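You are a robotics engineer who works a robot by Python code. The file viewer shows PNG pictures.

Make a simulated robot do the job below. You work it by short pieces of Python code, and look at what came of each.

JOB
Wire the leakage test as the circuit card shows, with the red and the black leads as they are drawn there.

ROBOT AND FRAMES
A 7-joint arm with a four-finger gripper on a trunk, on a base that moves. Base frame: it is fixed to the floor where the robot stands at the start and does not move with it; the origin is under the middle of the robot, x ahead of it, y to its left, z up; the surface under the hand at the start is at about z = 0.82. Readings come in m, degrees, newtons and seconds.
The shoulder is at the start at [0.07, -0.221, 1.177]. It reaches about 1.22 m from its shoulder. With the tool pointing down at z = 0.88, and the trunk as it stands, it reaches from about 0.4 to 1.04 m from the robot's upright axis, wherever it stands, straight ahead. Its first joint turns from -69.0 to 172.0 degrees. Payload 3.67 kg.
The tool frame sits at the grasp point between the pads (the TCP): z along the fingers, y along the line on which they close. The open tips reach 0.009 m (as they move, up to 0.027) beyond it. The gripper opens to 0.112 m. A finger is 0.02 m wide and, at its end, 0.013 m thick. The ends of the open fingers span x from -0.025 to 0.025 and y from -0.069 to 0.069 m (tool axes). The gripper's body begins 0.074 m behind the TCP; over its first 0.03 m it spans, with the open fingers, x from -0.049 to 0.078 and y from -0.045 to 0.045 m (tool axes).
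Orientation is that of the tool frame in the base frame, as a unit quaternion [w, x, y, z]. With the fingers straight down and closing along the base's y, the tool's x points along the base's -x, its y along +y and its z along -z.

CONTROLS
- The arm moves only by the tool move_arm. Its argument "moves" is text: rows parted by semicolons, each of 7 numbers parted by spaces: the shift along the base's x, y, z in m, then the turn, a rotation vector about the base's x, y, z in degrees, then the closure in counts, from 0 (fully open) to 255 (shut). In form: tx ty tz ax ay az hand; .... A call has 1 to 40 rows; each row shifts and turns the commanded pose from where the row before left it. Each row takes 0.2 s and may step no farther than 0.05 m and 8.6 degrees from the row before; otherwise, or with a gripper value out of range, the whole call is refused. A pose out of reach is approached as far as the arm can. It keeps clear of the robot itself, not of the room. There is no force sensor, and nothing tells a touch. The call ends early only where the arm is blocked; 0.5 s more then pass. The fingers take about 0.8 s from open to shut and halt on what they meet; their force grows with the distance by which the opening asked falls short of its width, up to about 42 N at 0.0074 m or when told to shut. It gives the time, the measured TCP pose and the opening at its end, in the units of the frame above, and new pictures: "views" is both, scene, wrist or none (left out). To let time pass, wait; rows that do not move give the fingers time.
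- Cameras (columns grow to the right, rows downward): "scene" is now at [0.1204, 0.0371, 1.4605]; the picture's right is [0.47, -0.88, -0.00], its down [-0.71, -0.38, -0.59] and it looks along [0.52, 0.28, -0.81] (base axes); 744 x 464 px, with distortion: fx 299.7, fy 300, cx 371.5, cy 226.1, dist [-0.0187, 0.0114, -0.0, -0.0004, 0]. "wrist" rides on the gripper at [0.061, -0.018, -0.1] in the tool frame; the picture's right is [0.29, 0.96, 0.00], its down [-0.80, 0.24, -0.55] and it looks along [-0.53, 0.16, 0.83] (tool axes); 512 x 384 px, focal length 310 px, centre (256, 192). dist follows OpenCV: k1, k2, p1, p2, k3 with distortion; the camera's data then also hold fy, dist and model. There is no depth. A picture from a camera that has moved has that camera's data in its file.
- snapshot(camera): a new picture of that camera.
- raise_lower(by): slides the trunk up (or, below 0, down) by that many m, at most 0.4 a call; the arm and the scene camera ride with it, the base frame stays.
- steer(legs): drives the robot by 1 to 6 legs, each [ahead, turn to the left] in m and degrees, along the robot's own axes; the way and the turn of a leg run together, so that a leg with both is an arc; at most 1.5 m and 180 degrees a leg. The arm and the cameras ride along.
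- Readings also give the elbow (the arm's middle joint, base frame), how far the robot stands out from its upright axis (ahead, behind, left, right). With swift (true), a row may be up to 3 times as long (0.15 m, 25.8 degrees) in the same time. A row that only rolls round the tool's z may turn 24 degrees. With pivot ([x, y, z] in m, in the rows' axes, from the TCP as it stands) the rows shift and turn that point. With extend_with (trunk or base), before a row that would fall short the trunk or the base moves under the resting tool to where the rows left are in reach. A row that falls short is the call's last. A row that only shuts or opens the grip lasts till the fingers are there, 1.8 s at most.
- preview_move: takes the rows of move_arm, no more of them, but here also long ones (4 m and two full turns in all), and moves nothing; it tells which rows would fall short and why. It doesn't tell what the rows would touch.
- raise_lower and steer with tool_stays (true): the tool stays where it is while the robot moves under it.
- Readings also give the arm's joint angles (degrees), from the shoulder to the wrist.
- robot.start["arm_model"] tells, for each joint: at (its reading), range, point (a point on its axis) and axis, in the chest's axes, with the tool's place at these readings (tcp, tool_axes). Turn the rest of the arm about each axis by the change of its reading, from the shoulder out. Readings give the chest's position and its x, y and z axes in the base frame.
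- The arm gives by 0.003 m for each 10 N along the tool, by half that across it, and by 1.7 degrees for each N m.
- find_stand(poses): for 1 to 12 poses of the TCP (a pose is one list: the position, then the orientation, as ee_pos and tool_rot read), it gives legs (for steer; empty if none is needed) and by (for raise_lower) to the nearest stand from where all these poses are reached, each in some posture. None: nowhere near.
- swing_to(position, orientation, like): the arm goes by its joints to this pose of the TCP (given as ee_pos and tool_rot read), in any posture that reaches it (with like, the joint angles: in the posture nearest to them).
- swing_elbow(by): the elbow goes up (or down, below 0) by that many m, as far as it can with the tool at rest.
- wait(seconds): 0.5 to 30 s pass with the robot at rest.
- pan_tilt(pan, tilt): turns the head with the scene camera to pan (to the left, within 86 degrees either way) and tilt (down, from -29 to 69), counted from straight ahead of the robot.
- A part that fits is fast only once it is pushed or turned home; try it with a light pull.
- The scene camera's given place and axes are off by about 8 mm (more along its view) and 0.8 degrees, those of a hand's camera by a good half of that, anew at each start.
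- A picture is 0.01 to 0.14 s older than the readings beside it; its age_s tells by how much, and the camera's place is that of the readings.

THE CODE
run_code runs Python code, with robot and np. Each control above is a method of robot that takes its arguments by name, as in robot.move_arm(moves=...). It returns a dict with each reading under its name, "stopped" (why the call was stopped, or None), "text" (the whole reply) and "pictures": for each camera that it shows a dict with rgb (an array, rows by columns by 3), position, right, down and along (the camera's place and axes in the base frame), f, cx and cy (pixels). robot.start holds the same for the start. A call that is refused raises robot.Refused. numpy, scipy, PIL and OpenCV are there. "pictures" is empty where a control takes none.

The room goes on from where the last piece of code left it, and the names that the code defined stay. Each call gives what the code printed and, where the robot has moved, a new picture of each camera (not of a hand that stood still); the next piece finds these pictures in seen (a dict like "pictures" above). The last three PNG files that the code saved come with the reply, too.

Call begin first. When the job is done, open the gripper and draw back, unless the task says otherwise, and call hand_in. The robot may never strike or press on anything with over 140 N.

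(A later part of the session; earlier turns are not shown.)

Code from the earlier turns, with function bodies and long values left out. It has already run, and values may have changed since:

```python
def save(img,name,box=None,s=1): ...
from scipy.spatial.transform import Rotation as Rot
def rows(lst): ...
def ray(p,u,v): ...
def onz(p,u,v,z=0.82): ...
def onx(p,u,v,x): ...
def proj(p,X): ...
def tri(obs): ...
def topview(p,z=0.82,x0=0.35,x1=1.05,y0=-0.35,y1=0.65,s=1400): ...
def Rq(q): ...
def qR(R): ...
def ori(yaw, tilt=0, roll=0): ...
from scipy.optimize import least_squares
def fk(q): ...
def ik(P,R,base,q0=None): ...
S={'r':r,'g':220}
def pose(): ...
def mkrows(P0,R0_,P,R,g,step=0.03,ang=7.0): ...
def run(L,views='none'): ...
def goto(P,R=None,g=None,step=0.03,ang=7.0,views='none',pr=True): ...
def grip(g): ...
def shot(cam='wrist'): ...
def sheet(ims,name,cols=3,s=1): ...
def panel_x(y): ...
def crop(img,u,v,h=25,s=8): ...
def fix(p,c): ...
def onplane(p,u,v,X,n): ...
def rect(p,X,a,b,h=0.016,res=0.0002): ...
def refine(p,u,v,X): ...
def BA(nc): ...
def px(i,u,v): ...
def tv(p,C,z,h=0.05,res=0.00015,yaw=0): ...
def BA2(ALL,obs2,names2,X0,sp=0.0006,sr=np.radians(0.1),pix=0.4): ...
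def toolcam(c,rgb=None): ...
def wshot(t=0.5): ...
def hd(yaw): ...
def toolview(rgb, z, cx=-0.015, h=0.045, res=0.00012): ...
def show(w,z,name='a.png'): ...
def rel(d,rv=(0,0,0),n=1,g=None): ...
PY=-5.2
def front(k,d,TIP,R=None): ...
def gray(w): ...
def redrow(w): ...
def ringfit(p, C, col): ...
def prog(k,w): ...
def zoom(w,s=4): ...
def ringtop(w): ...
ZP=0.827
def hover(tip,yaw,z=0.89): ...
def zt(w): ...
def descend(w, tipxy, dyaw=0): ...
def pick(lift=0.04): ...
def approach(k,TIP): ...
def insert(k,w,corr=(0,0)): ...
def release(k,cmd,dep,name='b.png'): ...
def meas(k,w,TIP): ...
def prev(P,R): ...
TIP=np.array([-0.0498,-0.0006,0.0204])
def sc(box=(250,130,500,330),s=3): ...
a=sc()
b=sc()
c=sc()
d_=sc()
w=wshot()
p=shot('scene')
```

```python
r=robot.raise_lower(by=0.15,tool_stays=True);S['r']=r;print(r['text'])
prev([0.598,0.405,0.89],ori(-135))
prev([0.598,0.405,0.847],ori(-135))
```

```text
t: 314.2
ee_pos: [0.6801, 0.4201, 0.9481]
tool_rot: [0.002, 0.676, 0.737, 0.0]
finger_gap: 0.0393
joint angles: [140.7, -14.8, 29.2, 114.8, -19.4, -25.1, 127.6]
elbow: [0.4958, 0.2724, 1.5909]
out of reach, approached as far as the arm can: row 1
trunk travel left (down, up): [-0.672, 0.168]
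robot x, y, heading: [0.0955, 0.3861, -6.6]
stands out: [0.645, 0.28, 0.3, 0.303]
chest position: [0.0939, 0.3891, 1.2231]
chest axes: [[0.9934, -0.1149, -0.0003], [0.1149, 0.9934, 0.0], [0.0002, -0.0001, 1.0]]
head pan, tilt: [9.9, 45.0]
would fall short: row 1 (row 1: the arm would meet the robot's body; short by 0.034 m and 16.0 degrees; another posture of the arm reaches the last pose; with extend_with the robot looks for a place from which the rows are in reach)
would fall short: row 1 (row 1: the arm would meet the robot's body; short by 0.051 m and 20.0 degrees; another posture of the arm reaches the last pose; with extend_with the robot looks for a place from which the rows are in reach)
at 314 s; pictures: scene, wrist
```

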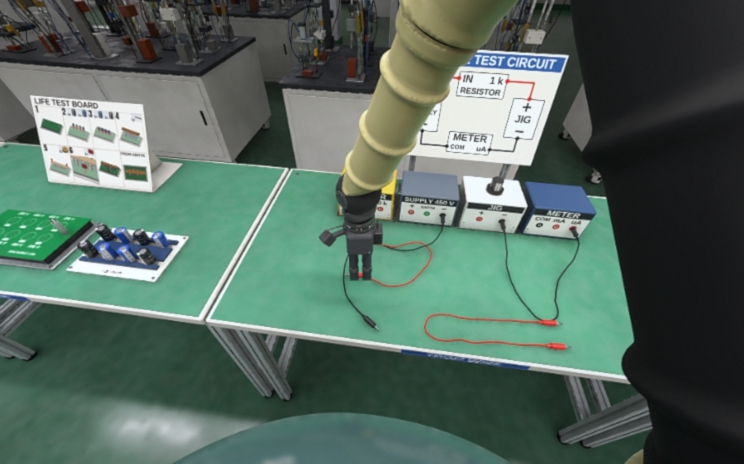

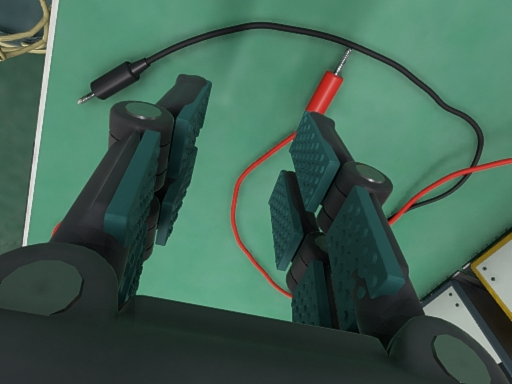

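```python
def ikfix(P,R,base,j,val,q0):
    bx,by,h,cz=base;Rb=Rot.from_euler('z',h,degrees=True).as_matrix()
    Pl=Rb.T@(np.array(P)-[bx,by,cz]);Rl=Rb.T@R
    def f(q):
        p,r,_=fk(q);return np.r_[(p-Pl)*1000,Rot.from_matrix(r@Rl.T).as_rotvec()*300,(q[j]-val)]
    s=least_squares(f,np.array(q0,float));return s.x,np.linalg.norm(s.fun),fk(s.x)[2][3]
print(np.round(onz(wshot(),80,103,ZP),4))
for cz in (1.12,1.176,1.223):
    q=[140,-15,29,115,-19,-25,160]
    for v in (-20,-15,-10,-5,0,10,20):
        q,e,el=ikfix([0.60,0.41,0.847],ori(-135),(0.095,0.388,-6.6,cz),1,v,q);print(cz,np.round(q),round(e,1),np.round(el,2))
```

```text
[0.5711 0.3668 0.827 ]
1.12 [148. -20.  29. 125.  -1. -18. 164.] 0.0 [ 0.35 -0.03  0.39]
1.12 [145. -15.  32. 125. -22. -19. 183.] 0.0 [ 0.38 -0.07  0.39]
1.12 [142. -10.  35. 125. -39. -23. 199.] 0.0 [ 0.41 -0.11  0.38]
1.12 [138.  -5.  38. 125. -52. -27. 210.] 0.0 [ 0.44 -0.15  0.36]
1.12 [134.  -0.  42. 125. -62. -33. 218.] 0.0 [ 0.46 -0.2   0.34]
1.12 [123.  10.  52. 125. -75. -48. 227.] 0.0 [ 0.52 -0.28  0.26]
1.12 [105.  20.  69. 125. -87. -69. 230.] 0.0 [ 0.56 -0.37  0.12]
1.176 [140. -20.  29. 124. -19. -13. 181.] 0.0 [ 0.4  -0.03  0.35]
1.176 [137. -15.  31. 124. -42. -16. 202.] 0.0 [ 0.43 -0.07  0.35]
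1.176 [134. -10.  34. 124. -57. -21. 215.] 0.0 [ 0.46 -0.11  0.33]
1.176 [130.  -5.  38. 124. -67. -27. 222.] 0.0 [ 0.48 -0.15  0.31]
1.176 [126.  -0.  41. 124. -74. -34. 227.] 0.0 [ 0.5  -0.2   0.29]
1.176 [116.  10.  51. 124. -84. -49. 231.] 0.0 [ 0.55 -0.28  0.2 ]
1.176 [ 98.  20.  68. 124. -94. -70. 232.] 0.0 [ 0.57 -0.37  0.06]
1.223 [134. -20.  28. 122. -40. -11. 201.] 0.0 [ 0.44 -0.03  0.31]
1.223 [131. -15.  30. 122. -60. -16. 218.] 0.0 [ 0.47 -0.07  0.3 ]
1.223 [128. -10.  33. 122. -70. -22. 226.] 0.0 [ 0.49 -0.11  0.29]
1.223 [124.  -5.  37. 122. -77. -28. 231.] 0.0 [ 0.51 -0.15  0.27]
1.223 [120.  -0.  41. 122. -83. -35. 233.] 0.0 [ 0.53 -0.2   0.24]
1.223 [110.  10.  51. 122. -91. -50. 234.] 0.0 [ 0.56 -0.28  0.15]
1.223 [  93.   20.   68.  122. -100.  -71.  232.] 0.0 [ 0.57 -0.37  0.01]
at 315 s; pictures: scene, wrist
```

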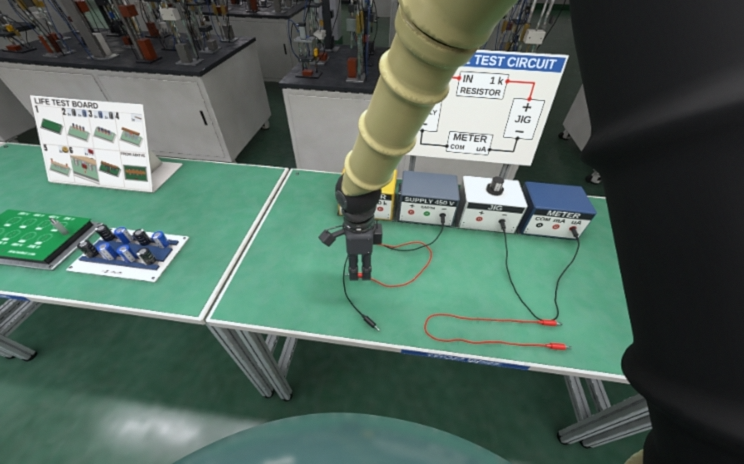

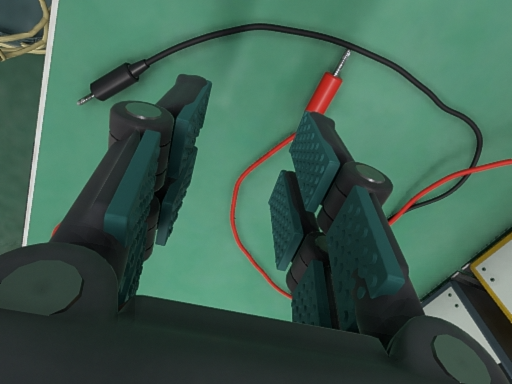

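```python
goto([0.64,0.25,1.15],ori(-60))
r=robot.raise_lower(by=-0.047);S['r']=r;print(r['chest position'],r['joint angles'],r['ee_pos'])
q=r['joint angles']
ql,e,_=ikfix([0.62,0.25,1.12],ori(-100),(0.095,0.388,-6.6,1.176),1,22,[140,22,40,120,120,60,-20]);print(np.round(ql),e)
r=robot.swing_to(position=[0.62,0.25,1.12],orientation=qR(ori(-100)),like=[float(x) for x in ql]);S['r']=r;print(r['text'])
prev([0.606,0.402,0.89],ori(-135))
prev([0.606,0.402,0.847],ori(-135))
```

```text
at [0.6392 0.249  1.1493] err [-0.8 -1.  -0.7] [ 0.3  -0.17 -0.26] gap 0.0393 q [158.5, 13.2, 28.1, 124.9, -30.1, -45.1, 98.8]
[0.0951, 0.3885, 1.1787] [158.1, 13.3, 28.3, 124.9, -30.6, -45.1, 99.4] [0.6385, 0.2503, 1.1025]
[156.  22.  36. 127. 139.  53. -30.] 9.307597019588793e-10
t: 323.6
ee_pos: [0.6205, 0.2506, 1.1204]
tool_rot: [0.002, 0.766, 0.643, 0.0]
finger_gap: 0.0393
joint angles: [155.2, 22.5, 36.9, 126.6, 138.1, 53.1, -28.9]
elbow: [0.349, -0.0411, 1.6093]
trunk travel left (down, up): [-0.625, 0.215]
robot x, y, heading: [0.0956, 0.3861, -6.6]
stands out: [0.603, 0.28, 0.3, 0.491]
chest position: [0.0939, 0.3889, 1.1769]
chest axes: [[0.9934, -0.1149, 0.0], [0.1149, 0.9934, 0.0001], [0.0, -0.0001, 1.0]]
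head pan, tilt: [9.9, 45.0]
every row is in reach
every row is in reach
at 324 s; pictures: scene, wrist
```

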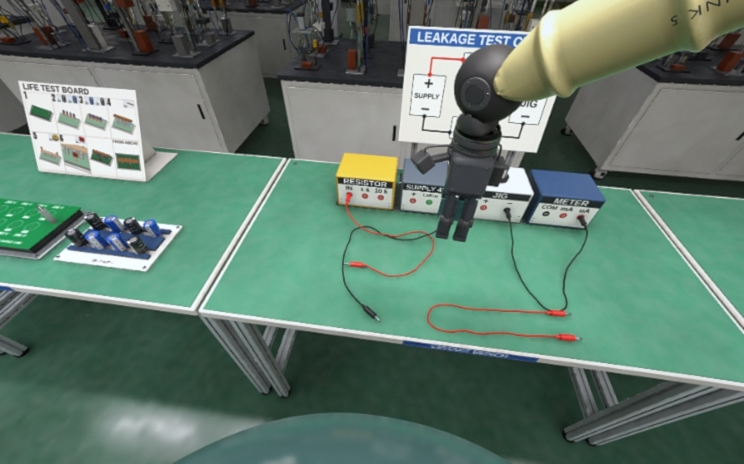

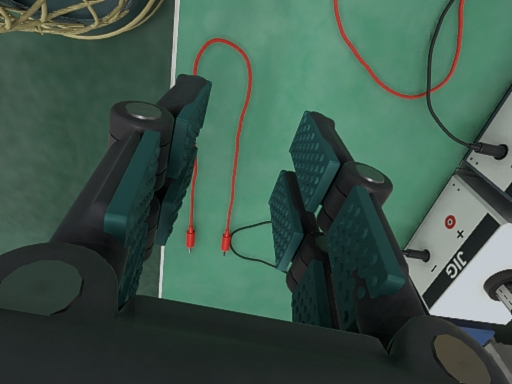

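```python
goto([0.606,0.402,0.96],ori(-135))
w,zz=hover((0.571,0.367),-135)
def prevs(L):
    P0,Rc=pose();out=[]
    for P,R in L:
        out.append(list(np.array(P)-P0)+list(Rot.from_matrix(R@Rc.T).as_rotvec(degrees=True))+[S['g']]);P0,Rc=np.array(P),R
    print(robot.preview_move(moves=rows(out))['text'])
prevs([([0.62,0.45,1.0],ori(-135)),([0.66,0.42,1.15],ori(-120)),([0.70,0.15,1.2],ori(-70)),([0.80,-0.1,1.05],ori(-20)),(front('COM',0.03,TIP),ori(PY)),(front('COM',-0.025,TIP),ori(PY))])
```

```text
at [0.606  0.4014 0.9586] err [ 0.  -0.6 -1.4] [ 0.36  0.03 -0.08] gap 0.0393 q [144.9, -3.2, 38.1, 125.5, 140.2, 29.7, 18.3]
at [0.6056 0.4016 0.8919] err [-0.8 -0.8  1.9] [-0.32 -0.13  0.03] gap 0.0393 q [139.4, -8.7, 34.5, 124.6, 135.1, 23.1, 23.1]
plane z 0.06433607798402086
every row is in reach
at 328 s; pictures: scene, wrist, a.png
```

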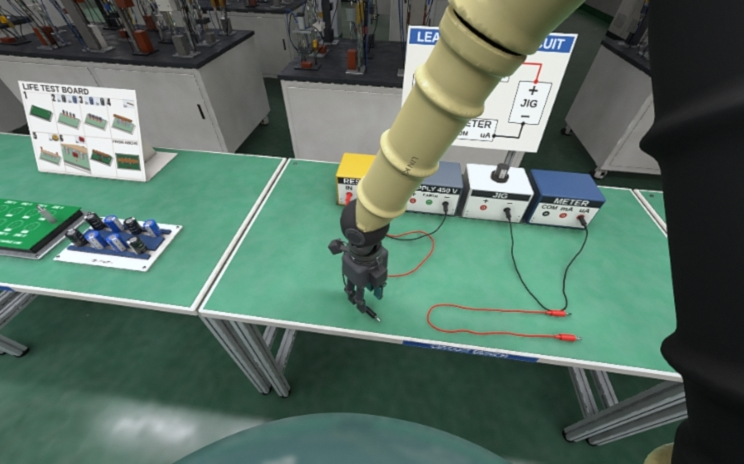

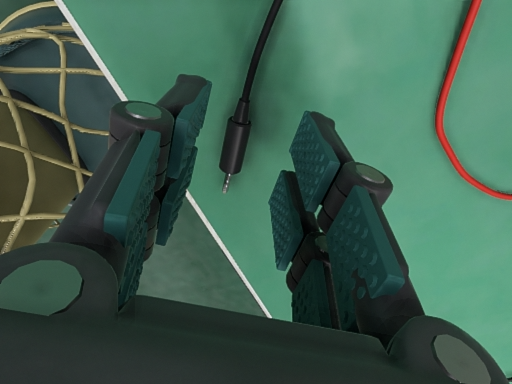

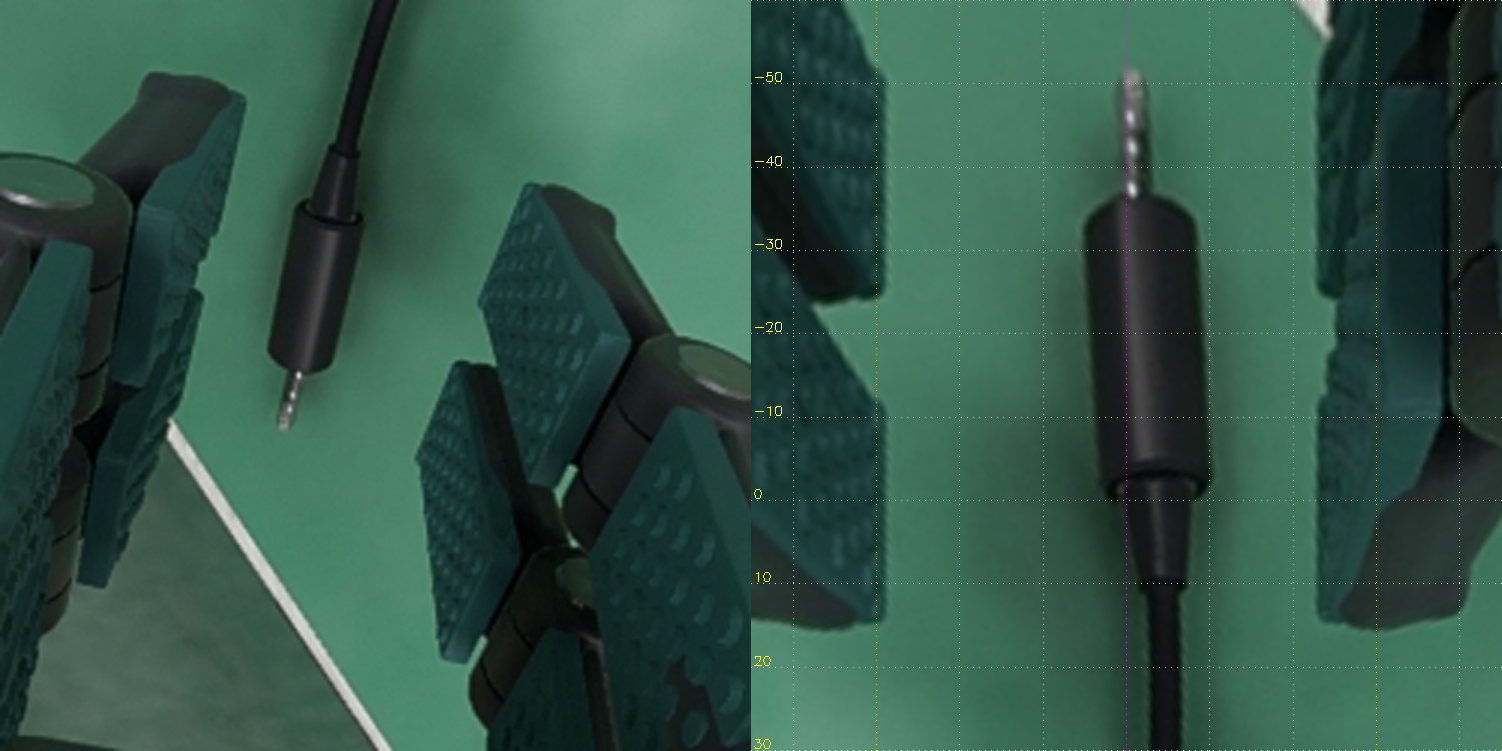

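```python
w=descend(w,(-52,-0.6),3.5)
```

```text
z 0.8481183986034386
at 331 s; pictures: scene, wrist, a.png
```

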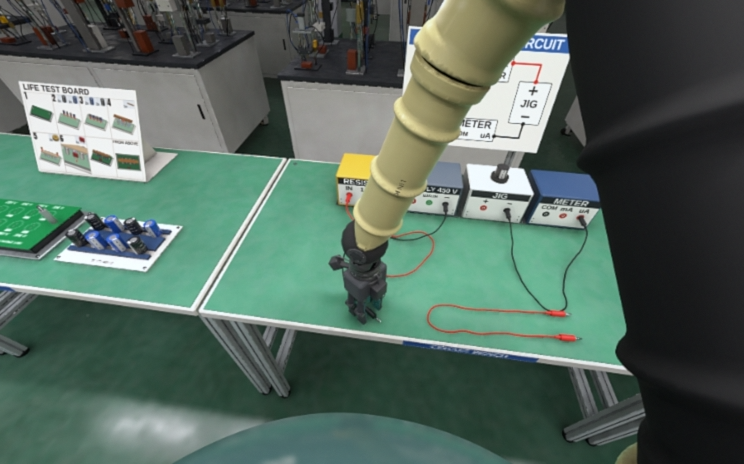

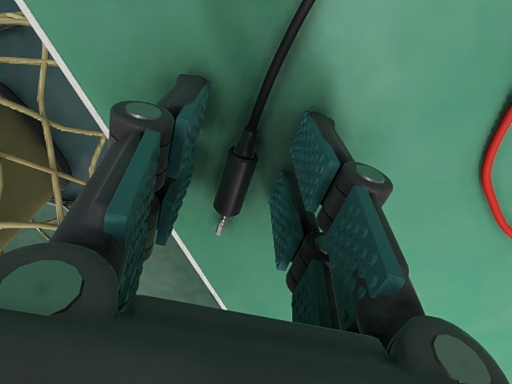

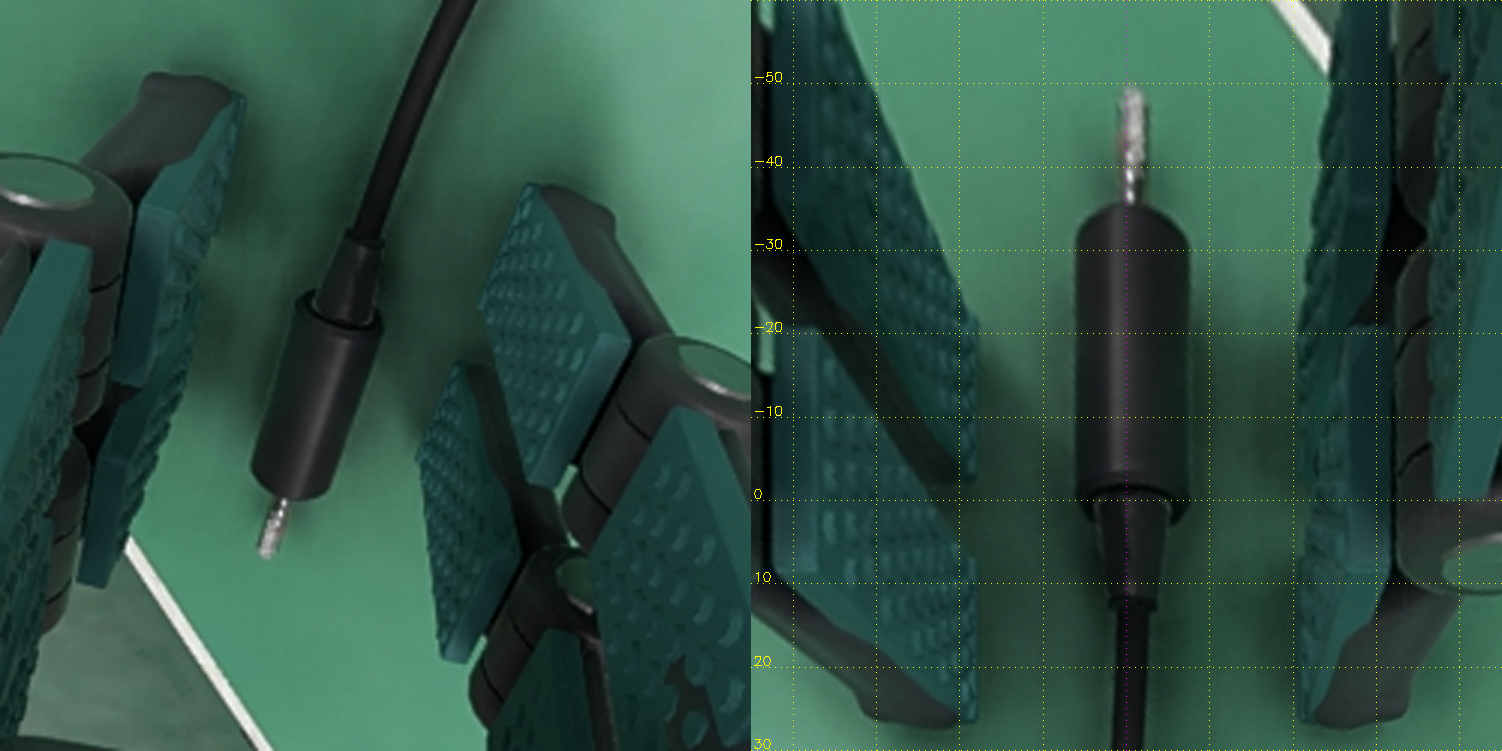

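```python
rel([0,0,-0.0006])
w,za=pick()
goto([0.62,0.47,0.98],ori(-135),step=0.02);wshot();a=sc()
goto([0.66,0.49,1.08],ori(-130),step=0.02);wshot();b=sc()
sheet([a,b],'b.png',2)
```

```text
gap 0.0224
gap 0.0136
axis z in tool 0.020791489865737867 [np.float64(0.8479685017941927), np.float64(0.847614477937283)]
gap 0.0136
at [0.6204 0.47   0.9783] err [ 0.4  0.  -1.7] [ 0.15 -0.06  0.03] gap 0.0136 q [142.8, -5.5, 44.7, 119.0, 140.9, 36.1, 22.0]
at [0.6586 0.4894 1.0798] err [-1.4 -0.6 -0.2] [ 0.    0.   -0.05] gap 0.0136 q [142.6, 1.2, 52.4, 110.9, 141.5, 51.9, 15.4]
at 339 s; pictures: scene, wrist, a.png, b.png
```

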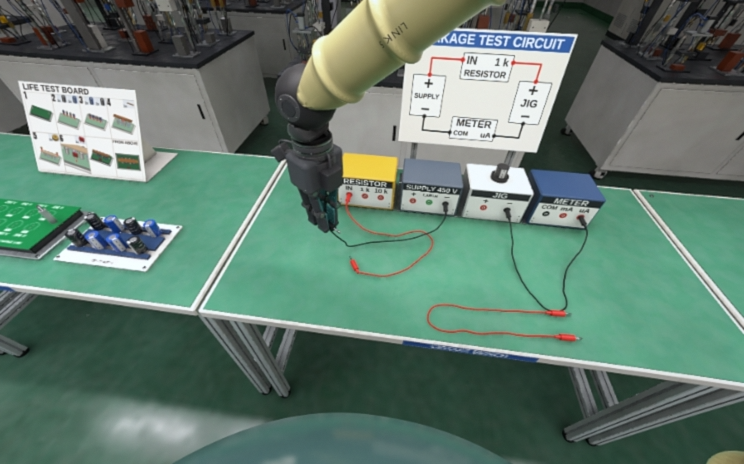

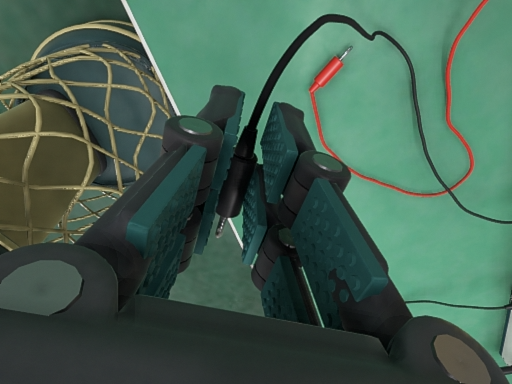

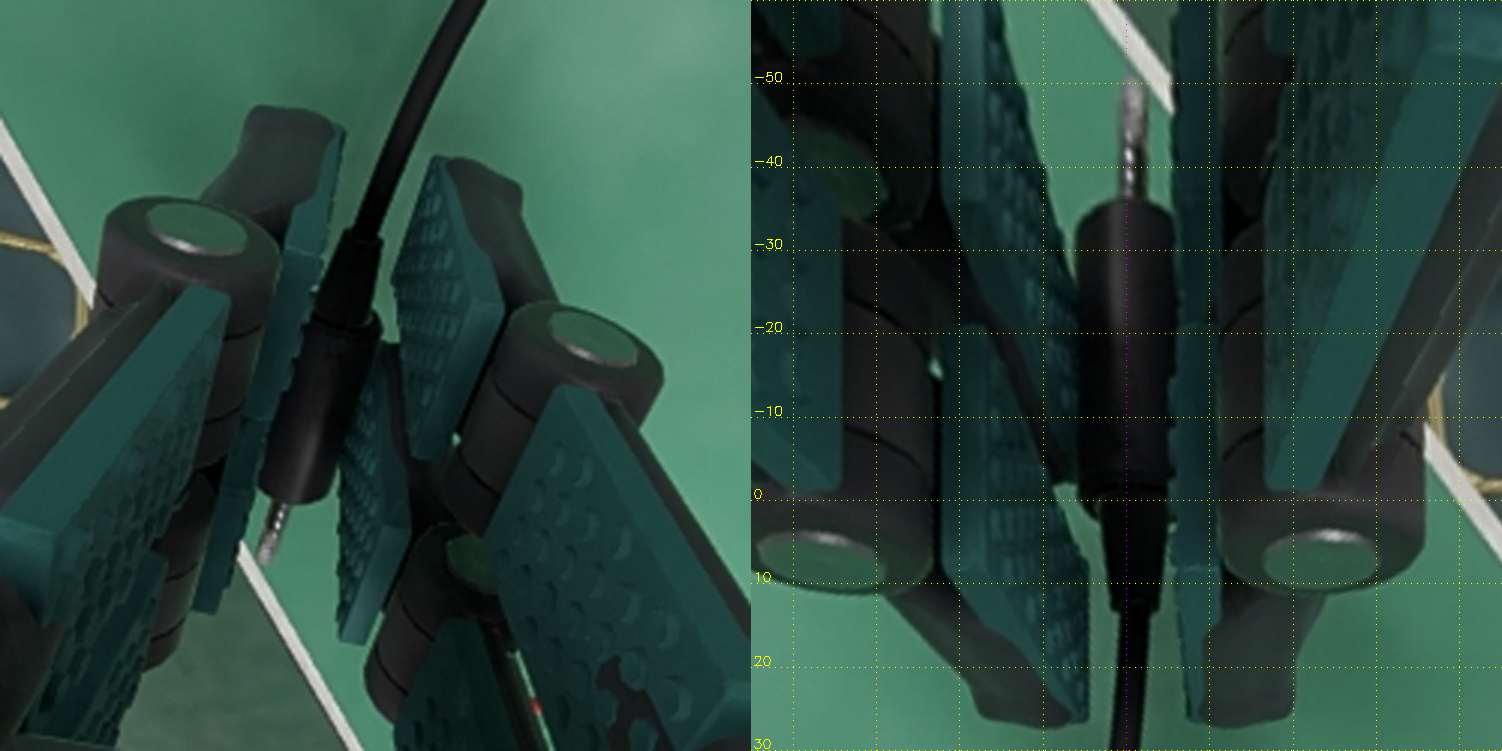

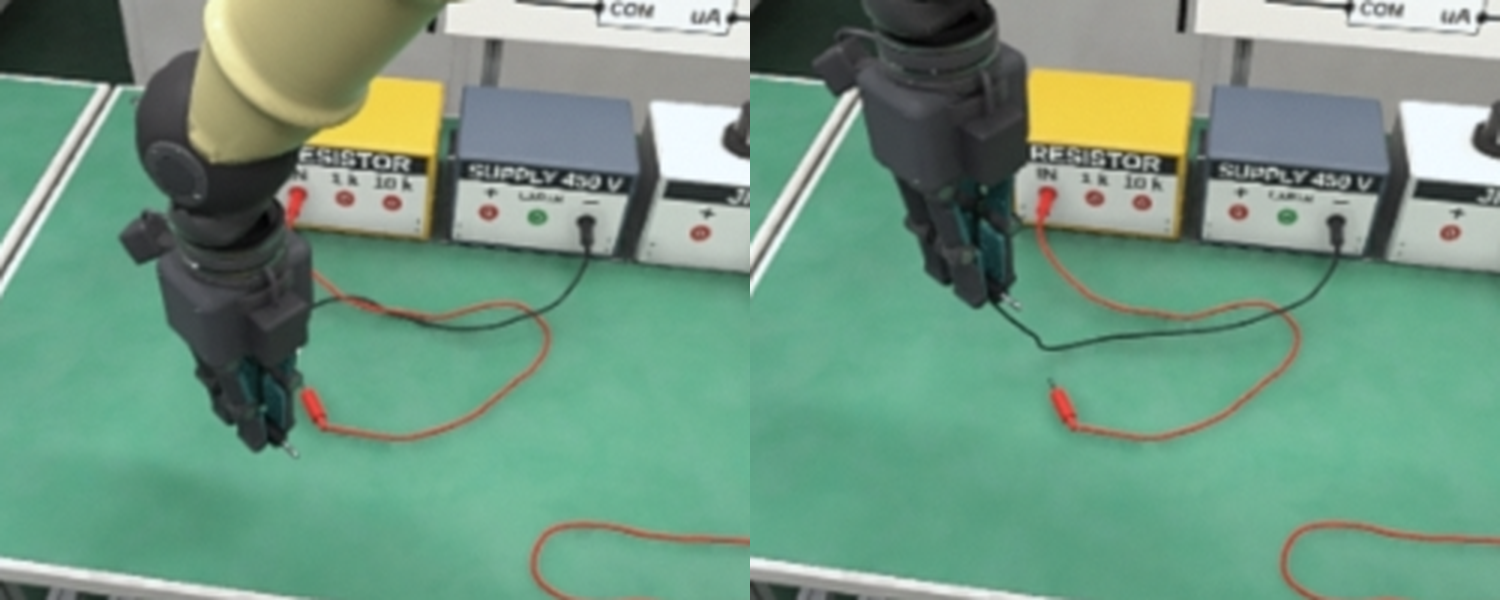

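```python
TIP=np.array([-0.0498,-0.0007,0.0206])
goto([0.70,0.40,1.24],ori(-110),step=0.025)
goto([0.69,0.15,1.31],ori(-70),step=0.025)
goto([0.74,-0.12,1.20],ori(-35),step=0.025)
goto([0.80,-0.15,1.02],ori(-15),step=0.02)
r=robot.pan_tilt(pan=-15,tilt=45)
w=approach('COM',TIP)
```

```text
at [0.6983 0.3999 1.2402] err [-1.7 -0.1  0.2] [-0.08  0.51 -0.36] gap 0.0136 q [144.6, 15.4, 58.4, 103.9, 140.7, 72.6, -11.8]
at [0.6922 0.1497 1.3105] err [ 2.2 -0.3  0.5] [ 0.11 -0.64 -0.05] gap 0.0136 q [145.0, 41.7, 60.9, 106.7, 129.7, 90.3, -61.9]
at [ 0.7397 -0.1188  1.2013] err [-0.3  1.2  1.3] [-0.04  0.25  0.34] gap 0.0136 q [136.3, 60.4, 56.3, 98.6, 112.2, 95.1, -119.4]
at [ 0.7996 -0.1493  1.0185] err [-0.4  0.7 -1.5] [ 0.13  0.1  -0.17] gap 0.0136 q [121.9, 58.9, 52.9, 94.3, 105.5, 80.3, -142.7]
at [ 0.8341 -0.1174  0.935 ] err [ 1.5 -1.9 -1.1] [-0.36 -0.33  0.16] gap 0.0136 q [114.3, 54.0, 52.6, 92.2, 103.6, 72.6, -150.0]
at [ 0.8439 -0.1177  0.8975] err [-1.6 -1.   1.4] [-0.1   0.23  0.04] gap 0.0136 q [111.0, 52.4, 52.2, 89.8, 103.6, 69.9, -150.7]
COM: ahead 22.5 left -0.5 up -0.8 | r 10.31 n 53 | ring-vs-map [-0.  -0.   0.5] gap 0.0136
COM: ahead 9.6 left 0.1 up -0.1 | r 10.34 n 49 | ring-vs-map [ 0.   0.5 -0.4] gap 0.0136
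COM: ahead 2.5 left -0.3 up 0.4 | r 10.44 n 40 | ring-vs-map [0.1 0.9 1.4] gap 0.0136
at 357 s; pictures: scene, wrist, a.png, b.png
```

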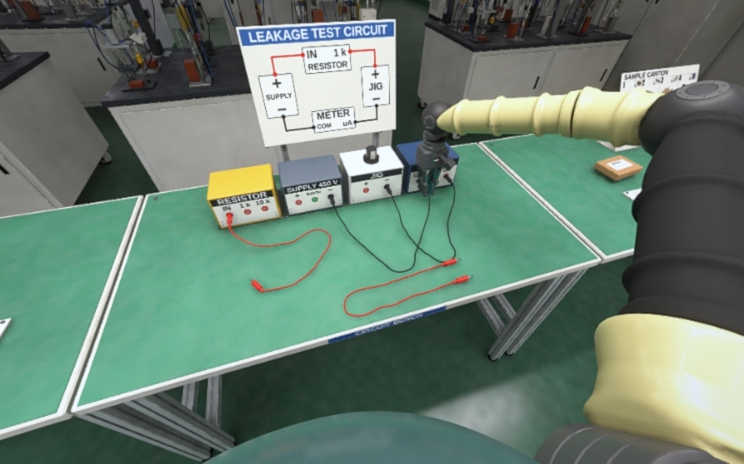

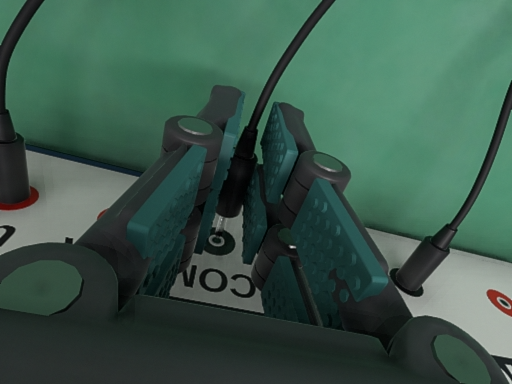

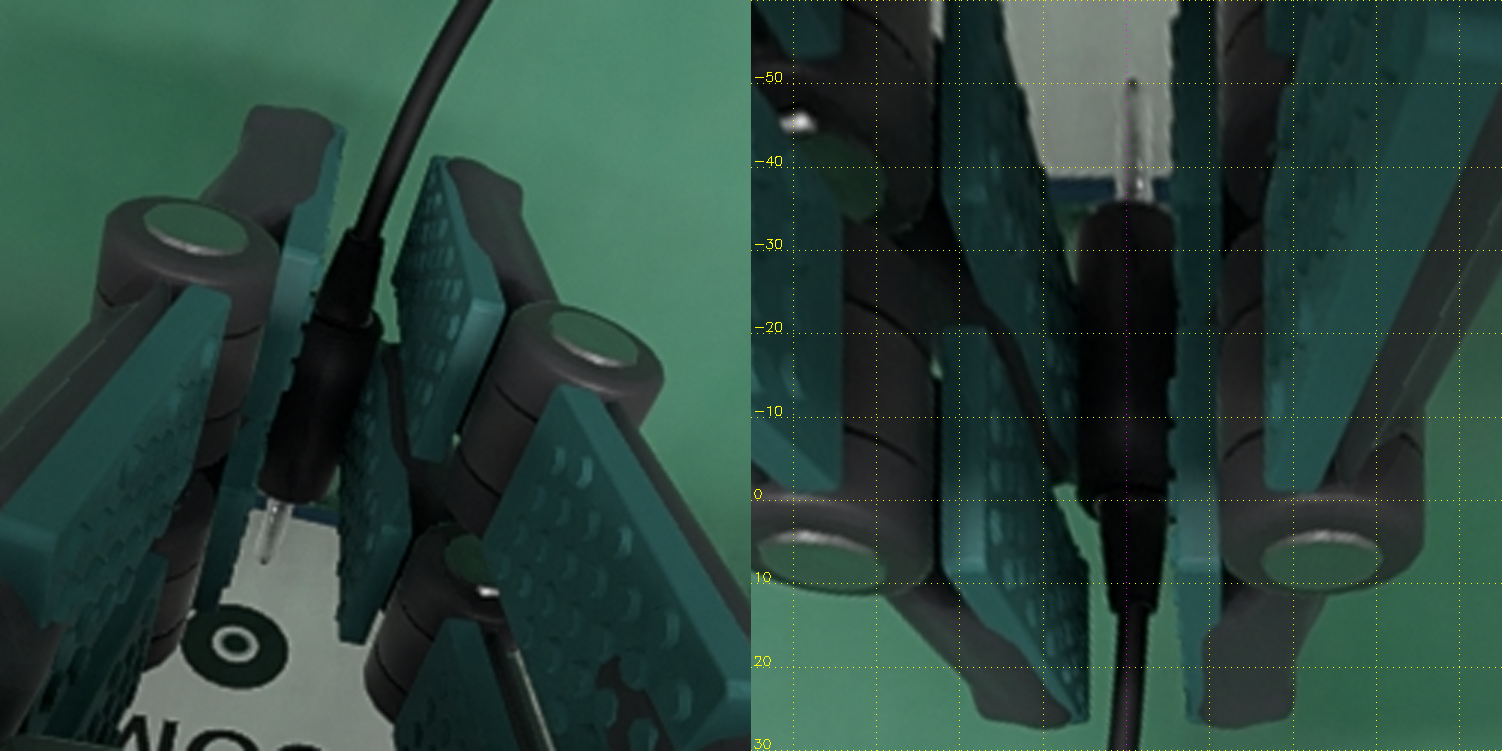

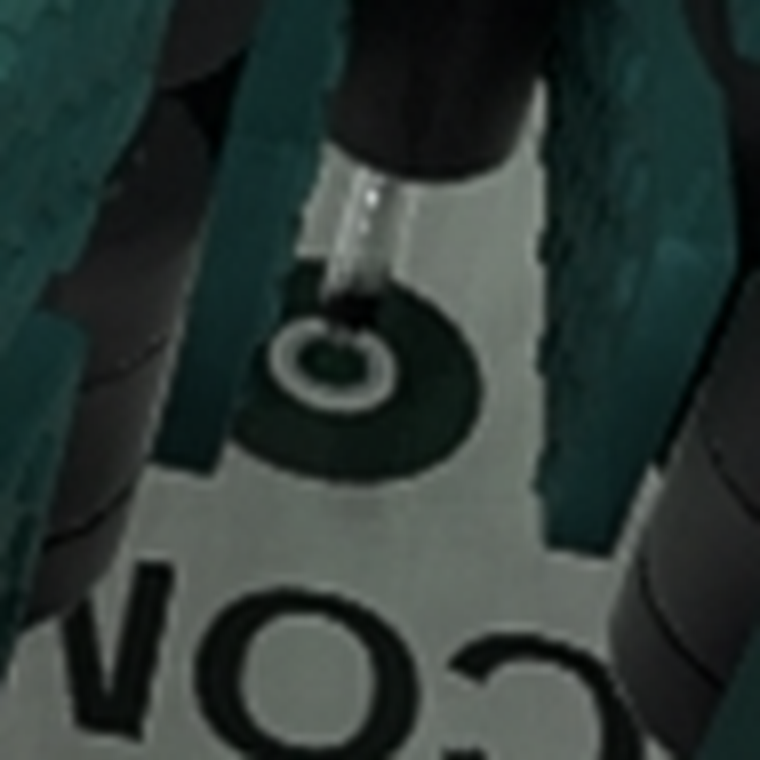

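```python
w,cmd,dep=insert('COM',w,(-0.2,0))
```

```text
by readings: depth -2.5 left -1.2 up -1.1 gap 0.0136
  by readings: depth -0.7 left 0.7 up -0.9 gap 0.0136
  by readings: depth 2.3 left -0.1 up -0.4 gap 0.0136
  by readings: depth 4.6 left -1.2 up 1.7 gap 0.0136
  by readings: depth 9.6 left -0.9 up 1.1 gap 0.0136
  by readings: depth 13.0 left -1.2 up 0.9 gap 0.0136
  by readings: depth 13.5 left -0.9 up 1.5 gap 0.0136
  by readings: depth 16.3 left -0.8 up 2.0 gap 0.0136
  by readings: depth 18.7 left -0.7 up 1.2 gap 0.0136
  by readings: depth 18.5 left -1.2 up 1.2 gap 0.0136
cmd 0.025512075503971887 dep 0.018484624102155123 [-39.2 -50.5 -51.2 -62.7] [-0.012, 0.042, 0.999, 0.002]
at 367 s; pictures: scene, wrist, a.png
```

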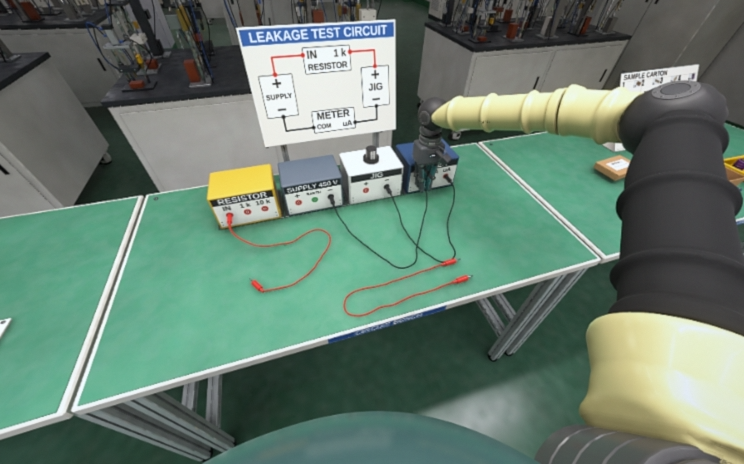

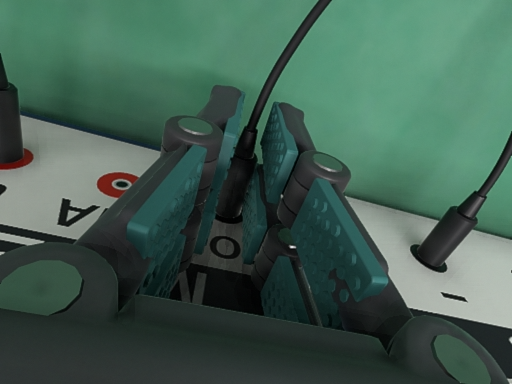

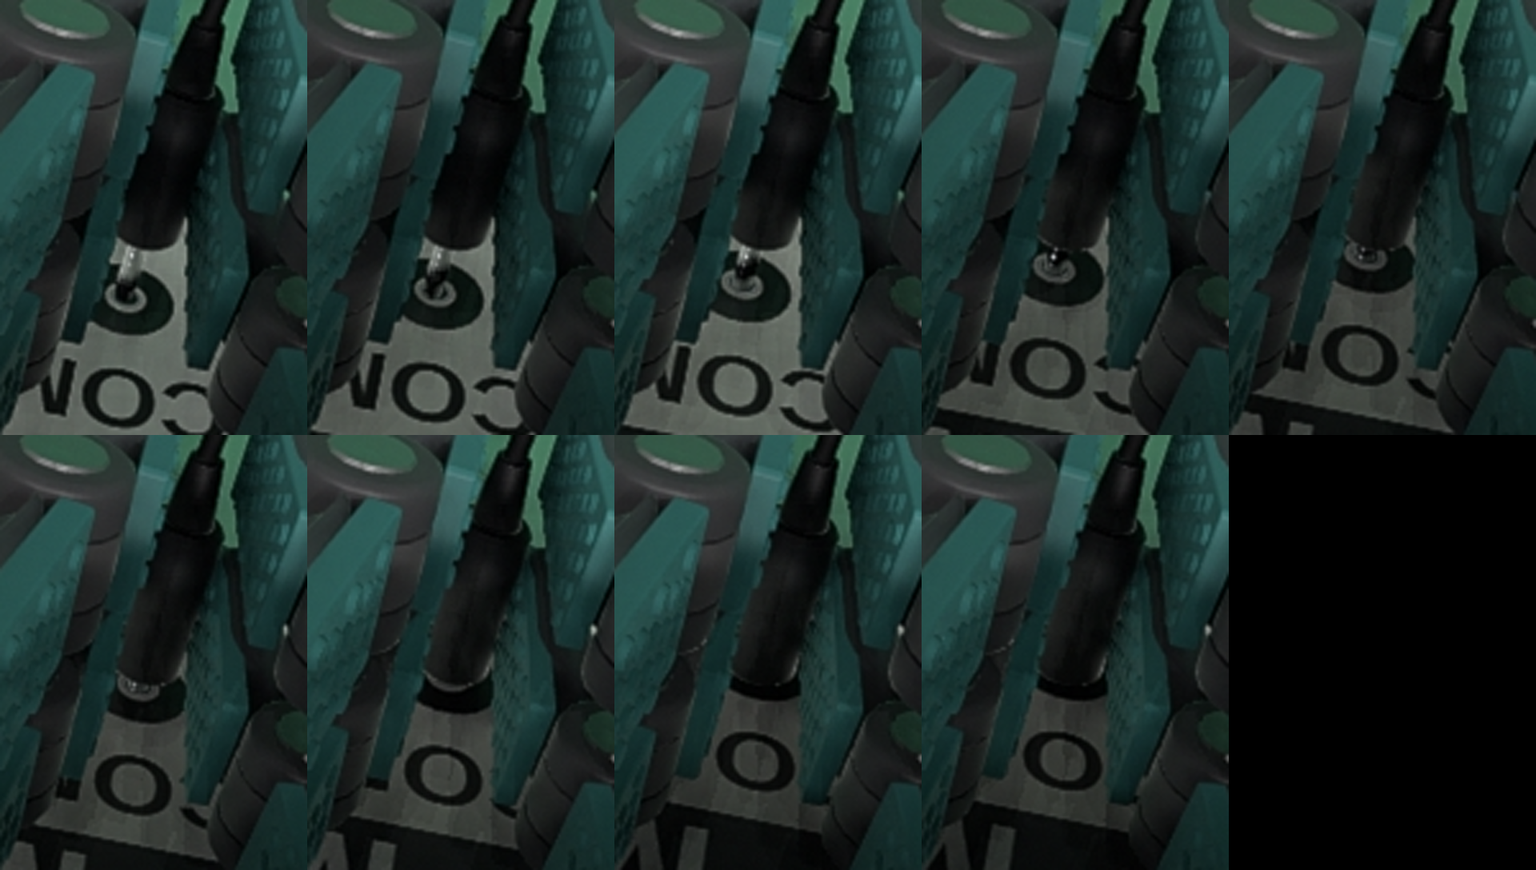

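```python
release('COM',cmd,dep)
p=shot('scene');a_=onz(p,251,280,ZP);b_=onz(p,262,292,ZP);print(a_,b_,np.degrees(np.arctan2(*(a_-b_)[1::-1])))
goto([0.78,0.15,0.98],ori(0),g=165)
goto([0.72,0.43,0.95],ori(25))
w,zz=hover((a_[0],a_[1]-0.015),28)
```

```text
by readings: depth 19.6 left -0.7 up 1.0 gap 0.0136
pull [-39.8 -51.9 -63.5] [-0.001, 0.041, 0.999, 0.004]
  by readings: depth 18.7 left -0.6 up 1.4 gap 0.0136
gap 0.0309
[0.75862485 0.47592144 0.827     ] [0.71130613 0.45389693 0.827     ] 24.959624626511154
at [0.7793 0.1493 0.979 ] err [-0.7 -0.7 -1. ] [ 0.34  0.23 -0.11] gap 0.0389 q [117.0, 40.6, 57.7, 108.8, 105.9, 70.9, -126.8]
at [0.7208 0.4311 0.9506] err [0.8 1.1 0.6] [ 0.02 -0.11 -0.18] gap 0.0389 q [111.9, 15.4, 65.6, 109.0, 105.2, 66.8, -125.6]
at [0.715  0.4368 0.8906] err [ 0.5 -0.6  0.6] [-0.11 -0.03  0.13] gap 0.0389 q [107.9, 13.5, 62.9, 108.7, 100.6, 63.6, -126.3]
plane z 0.06345735326025703
at 380 s; pictures: scene, wrist, b.png, a.png
```

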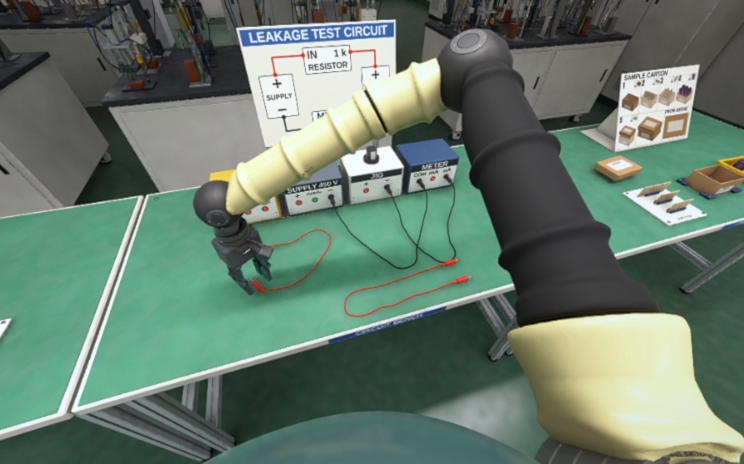

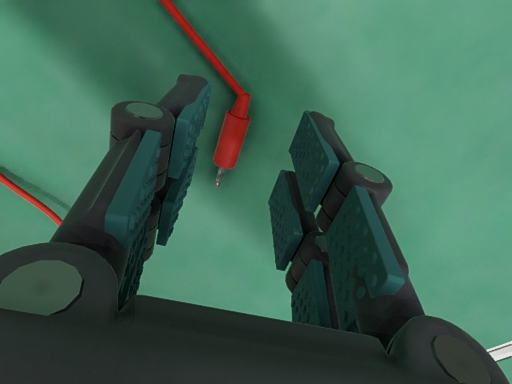

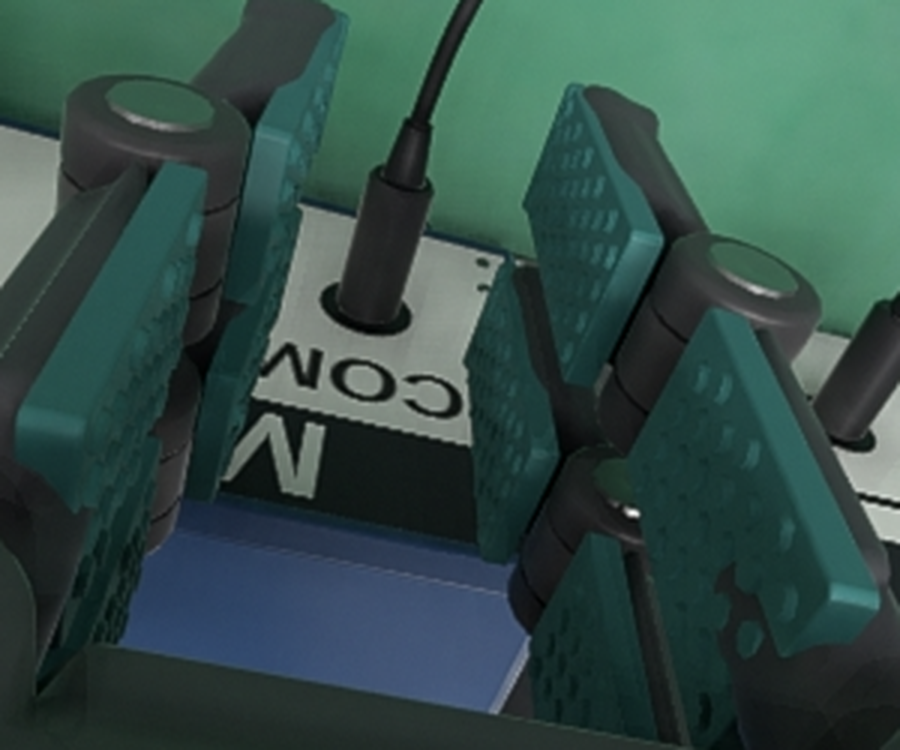

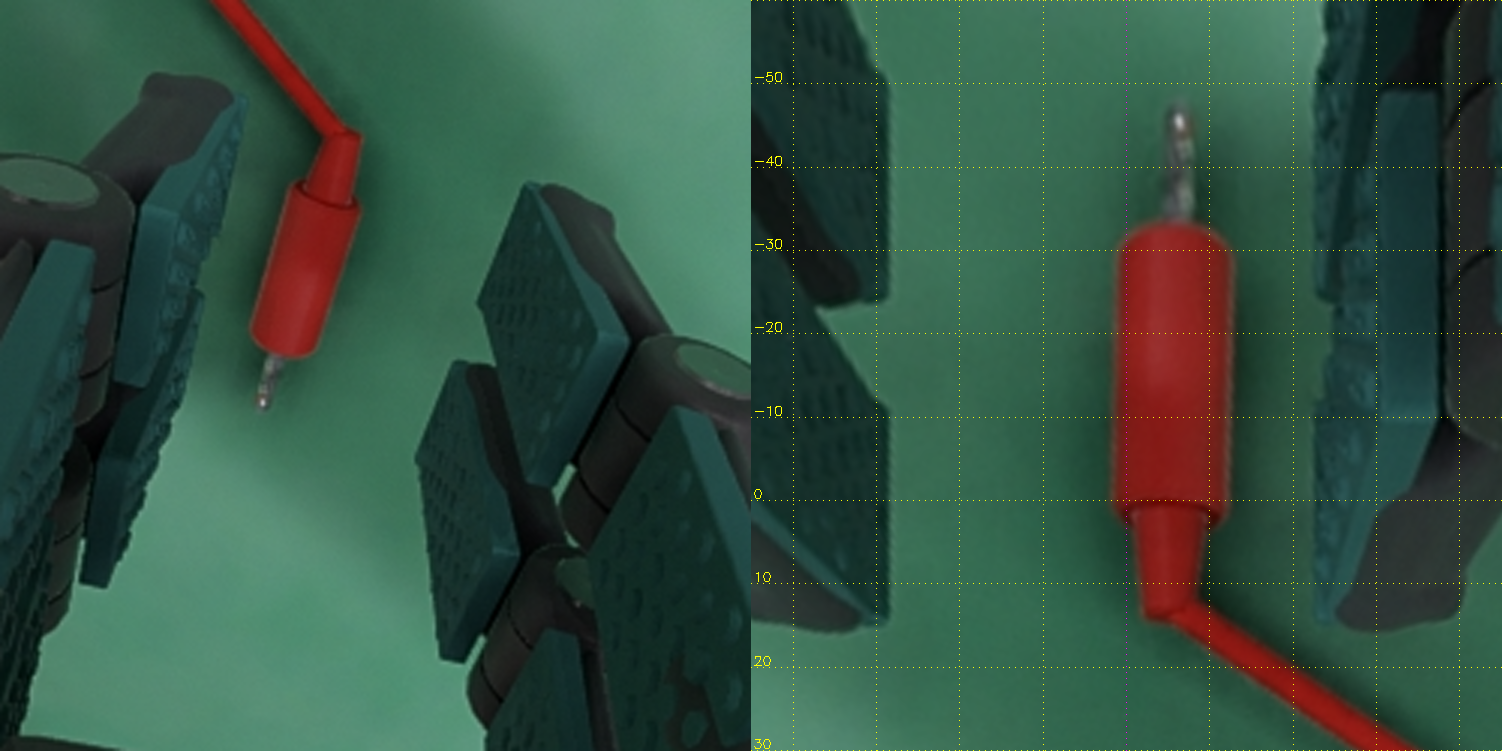

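```python
grip(118)
w=descend(w,(-48,-6.3),-1.1)
```

```text
gap 0.06
z 0.8484715289293399
at 384 s; pictures: scene, wrist, a.png
```

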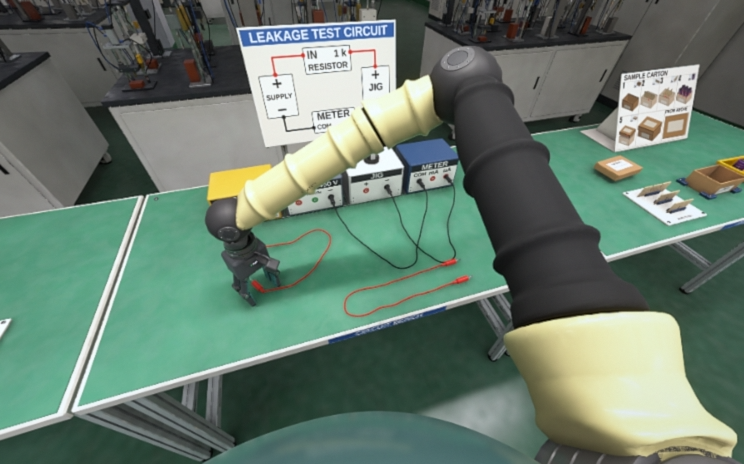

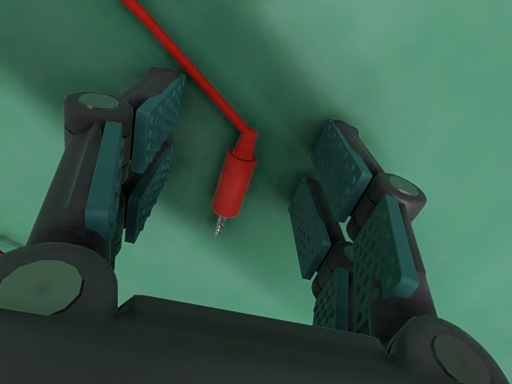

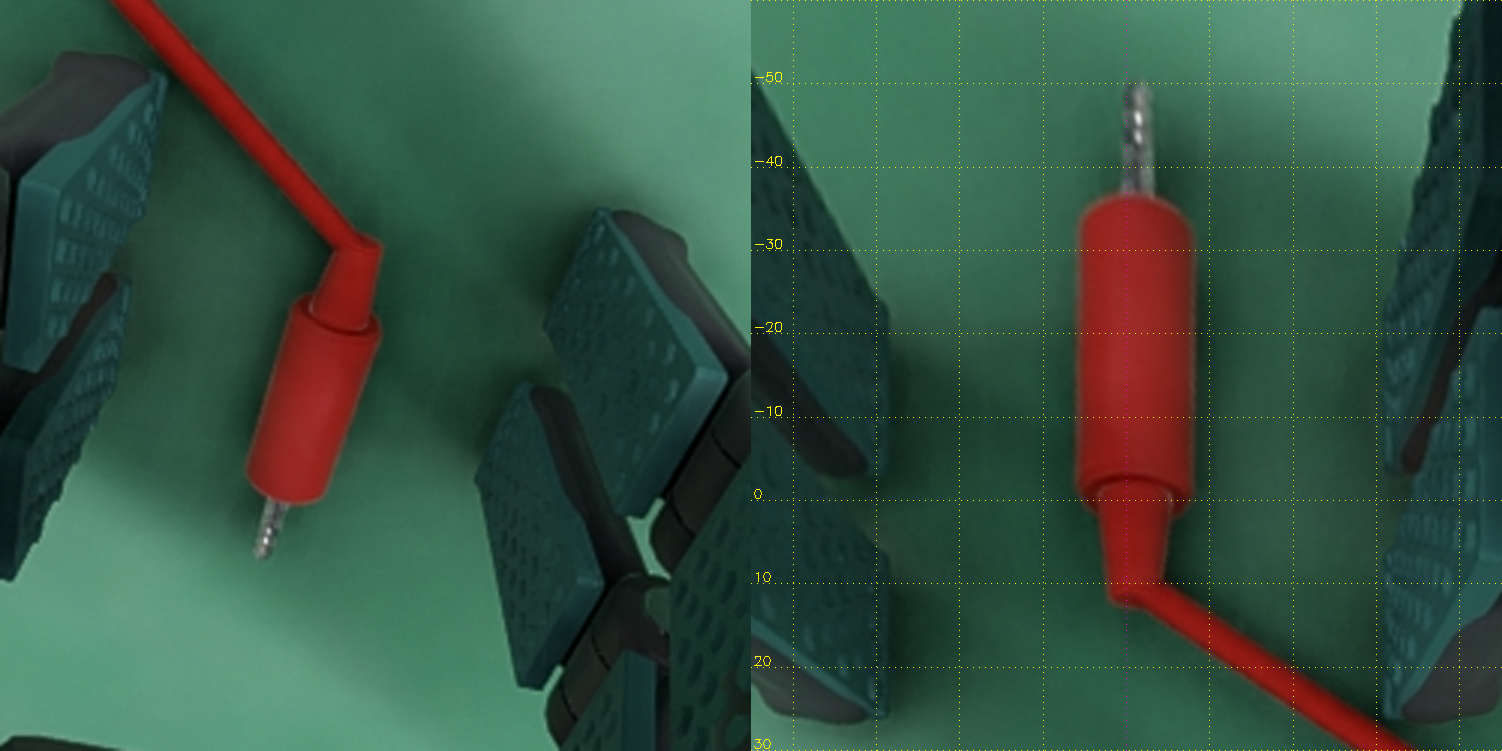

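```python
rel([0,0,-0.0009])
Z=[]
for g in (150,180,205):
    grip(g);w=wshot();Z.append(toolview(w['rgb'],0.0205,res=0.00018))
sheet(Z,'a.png',3)
```

```text
gap 0.0461
gap 0.0329
gap 0.0217
at 388 s; pictures: scene, wrist, a.png
```

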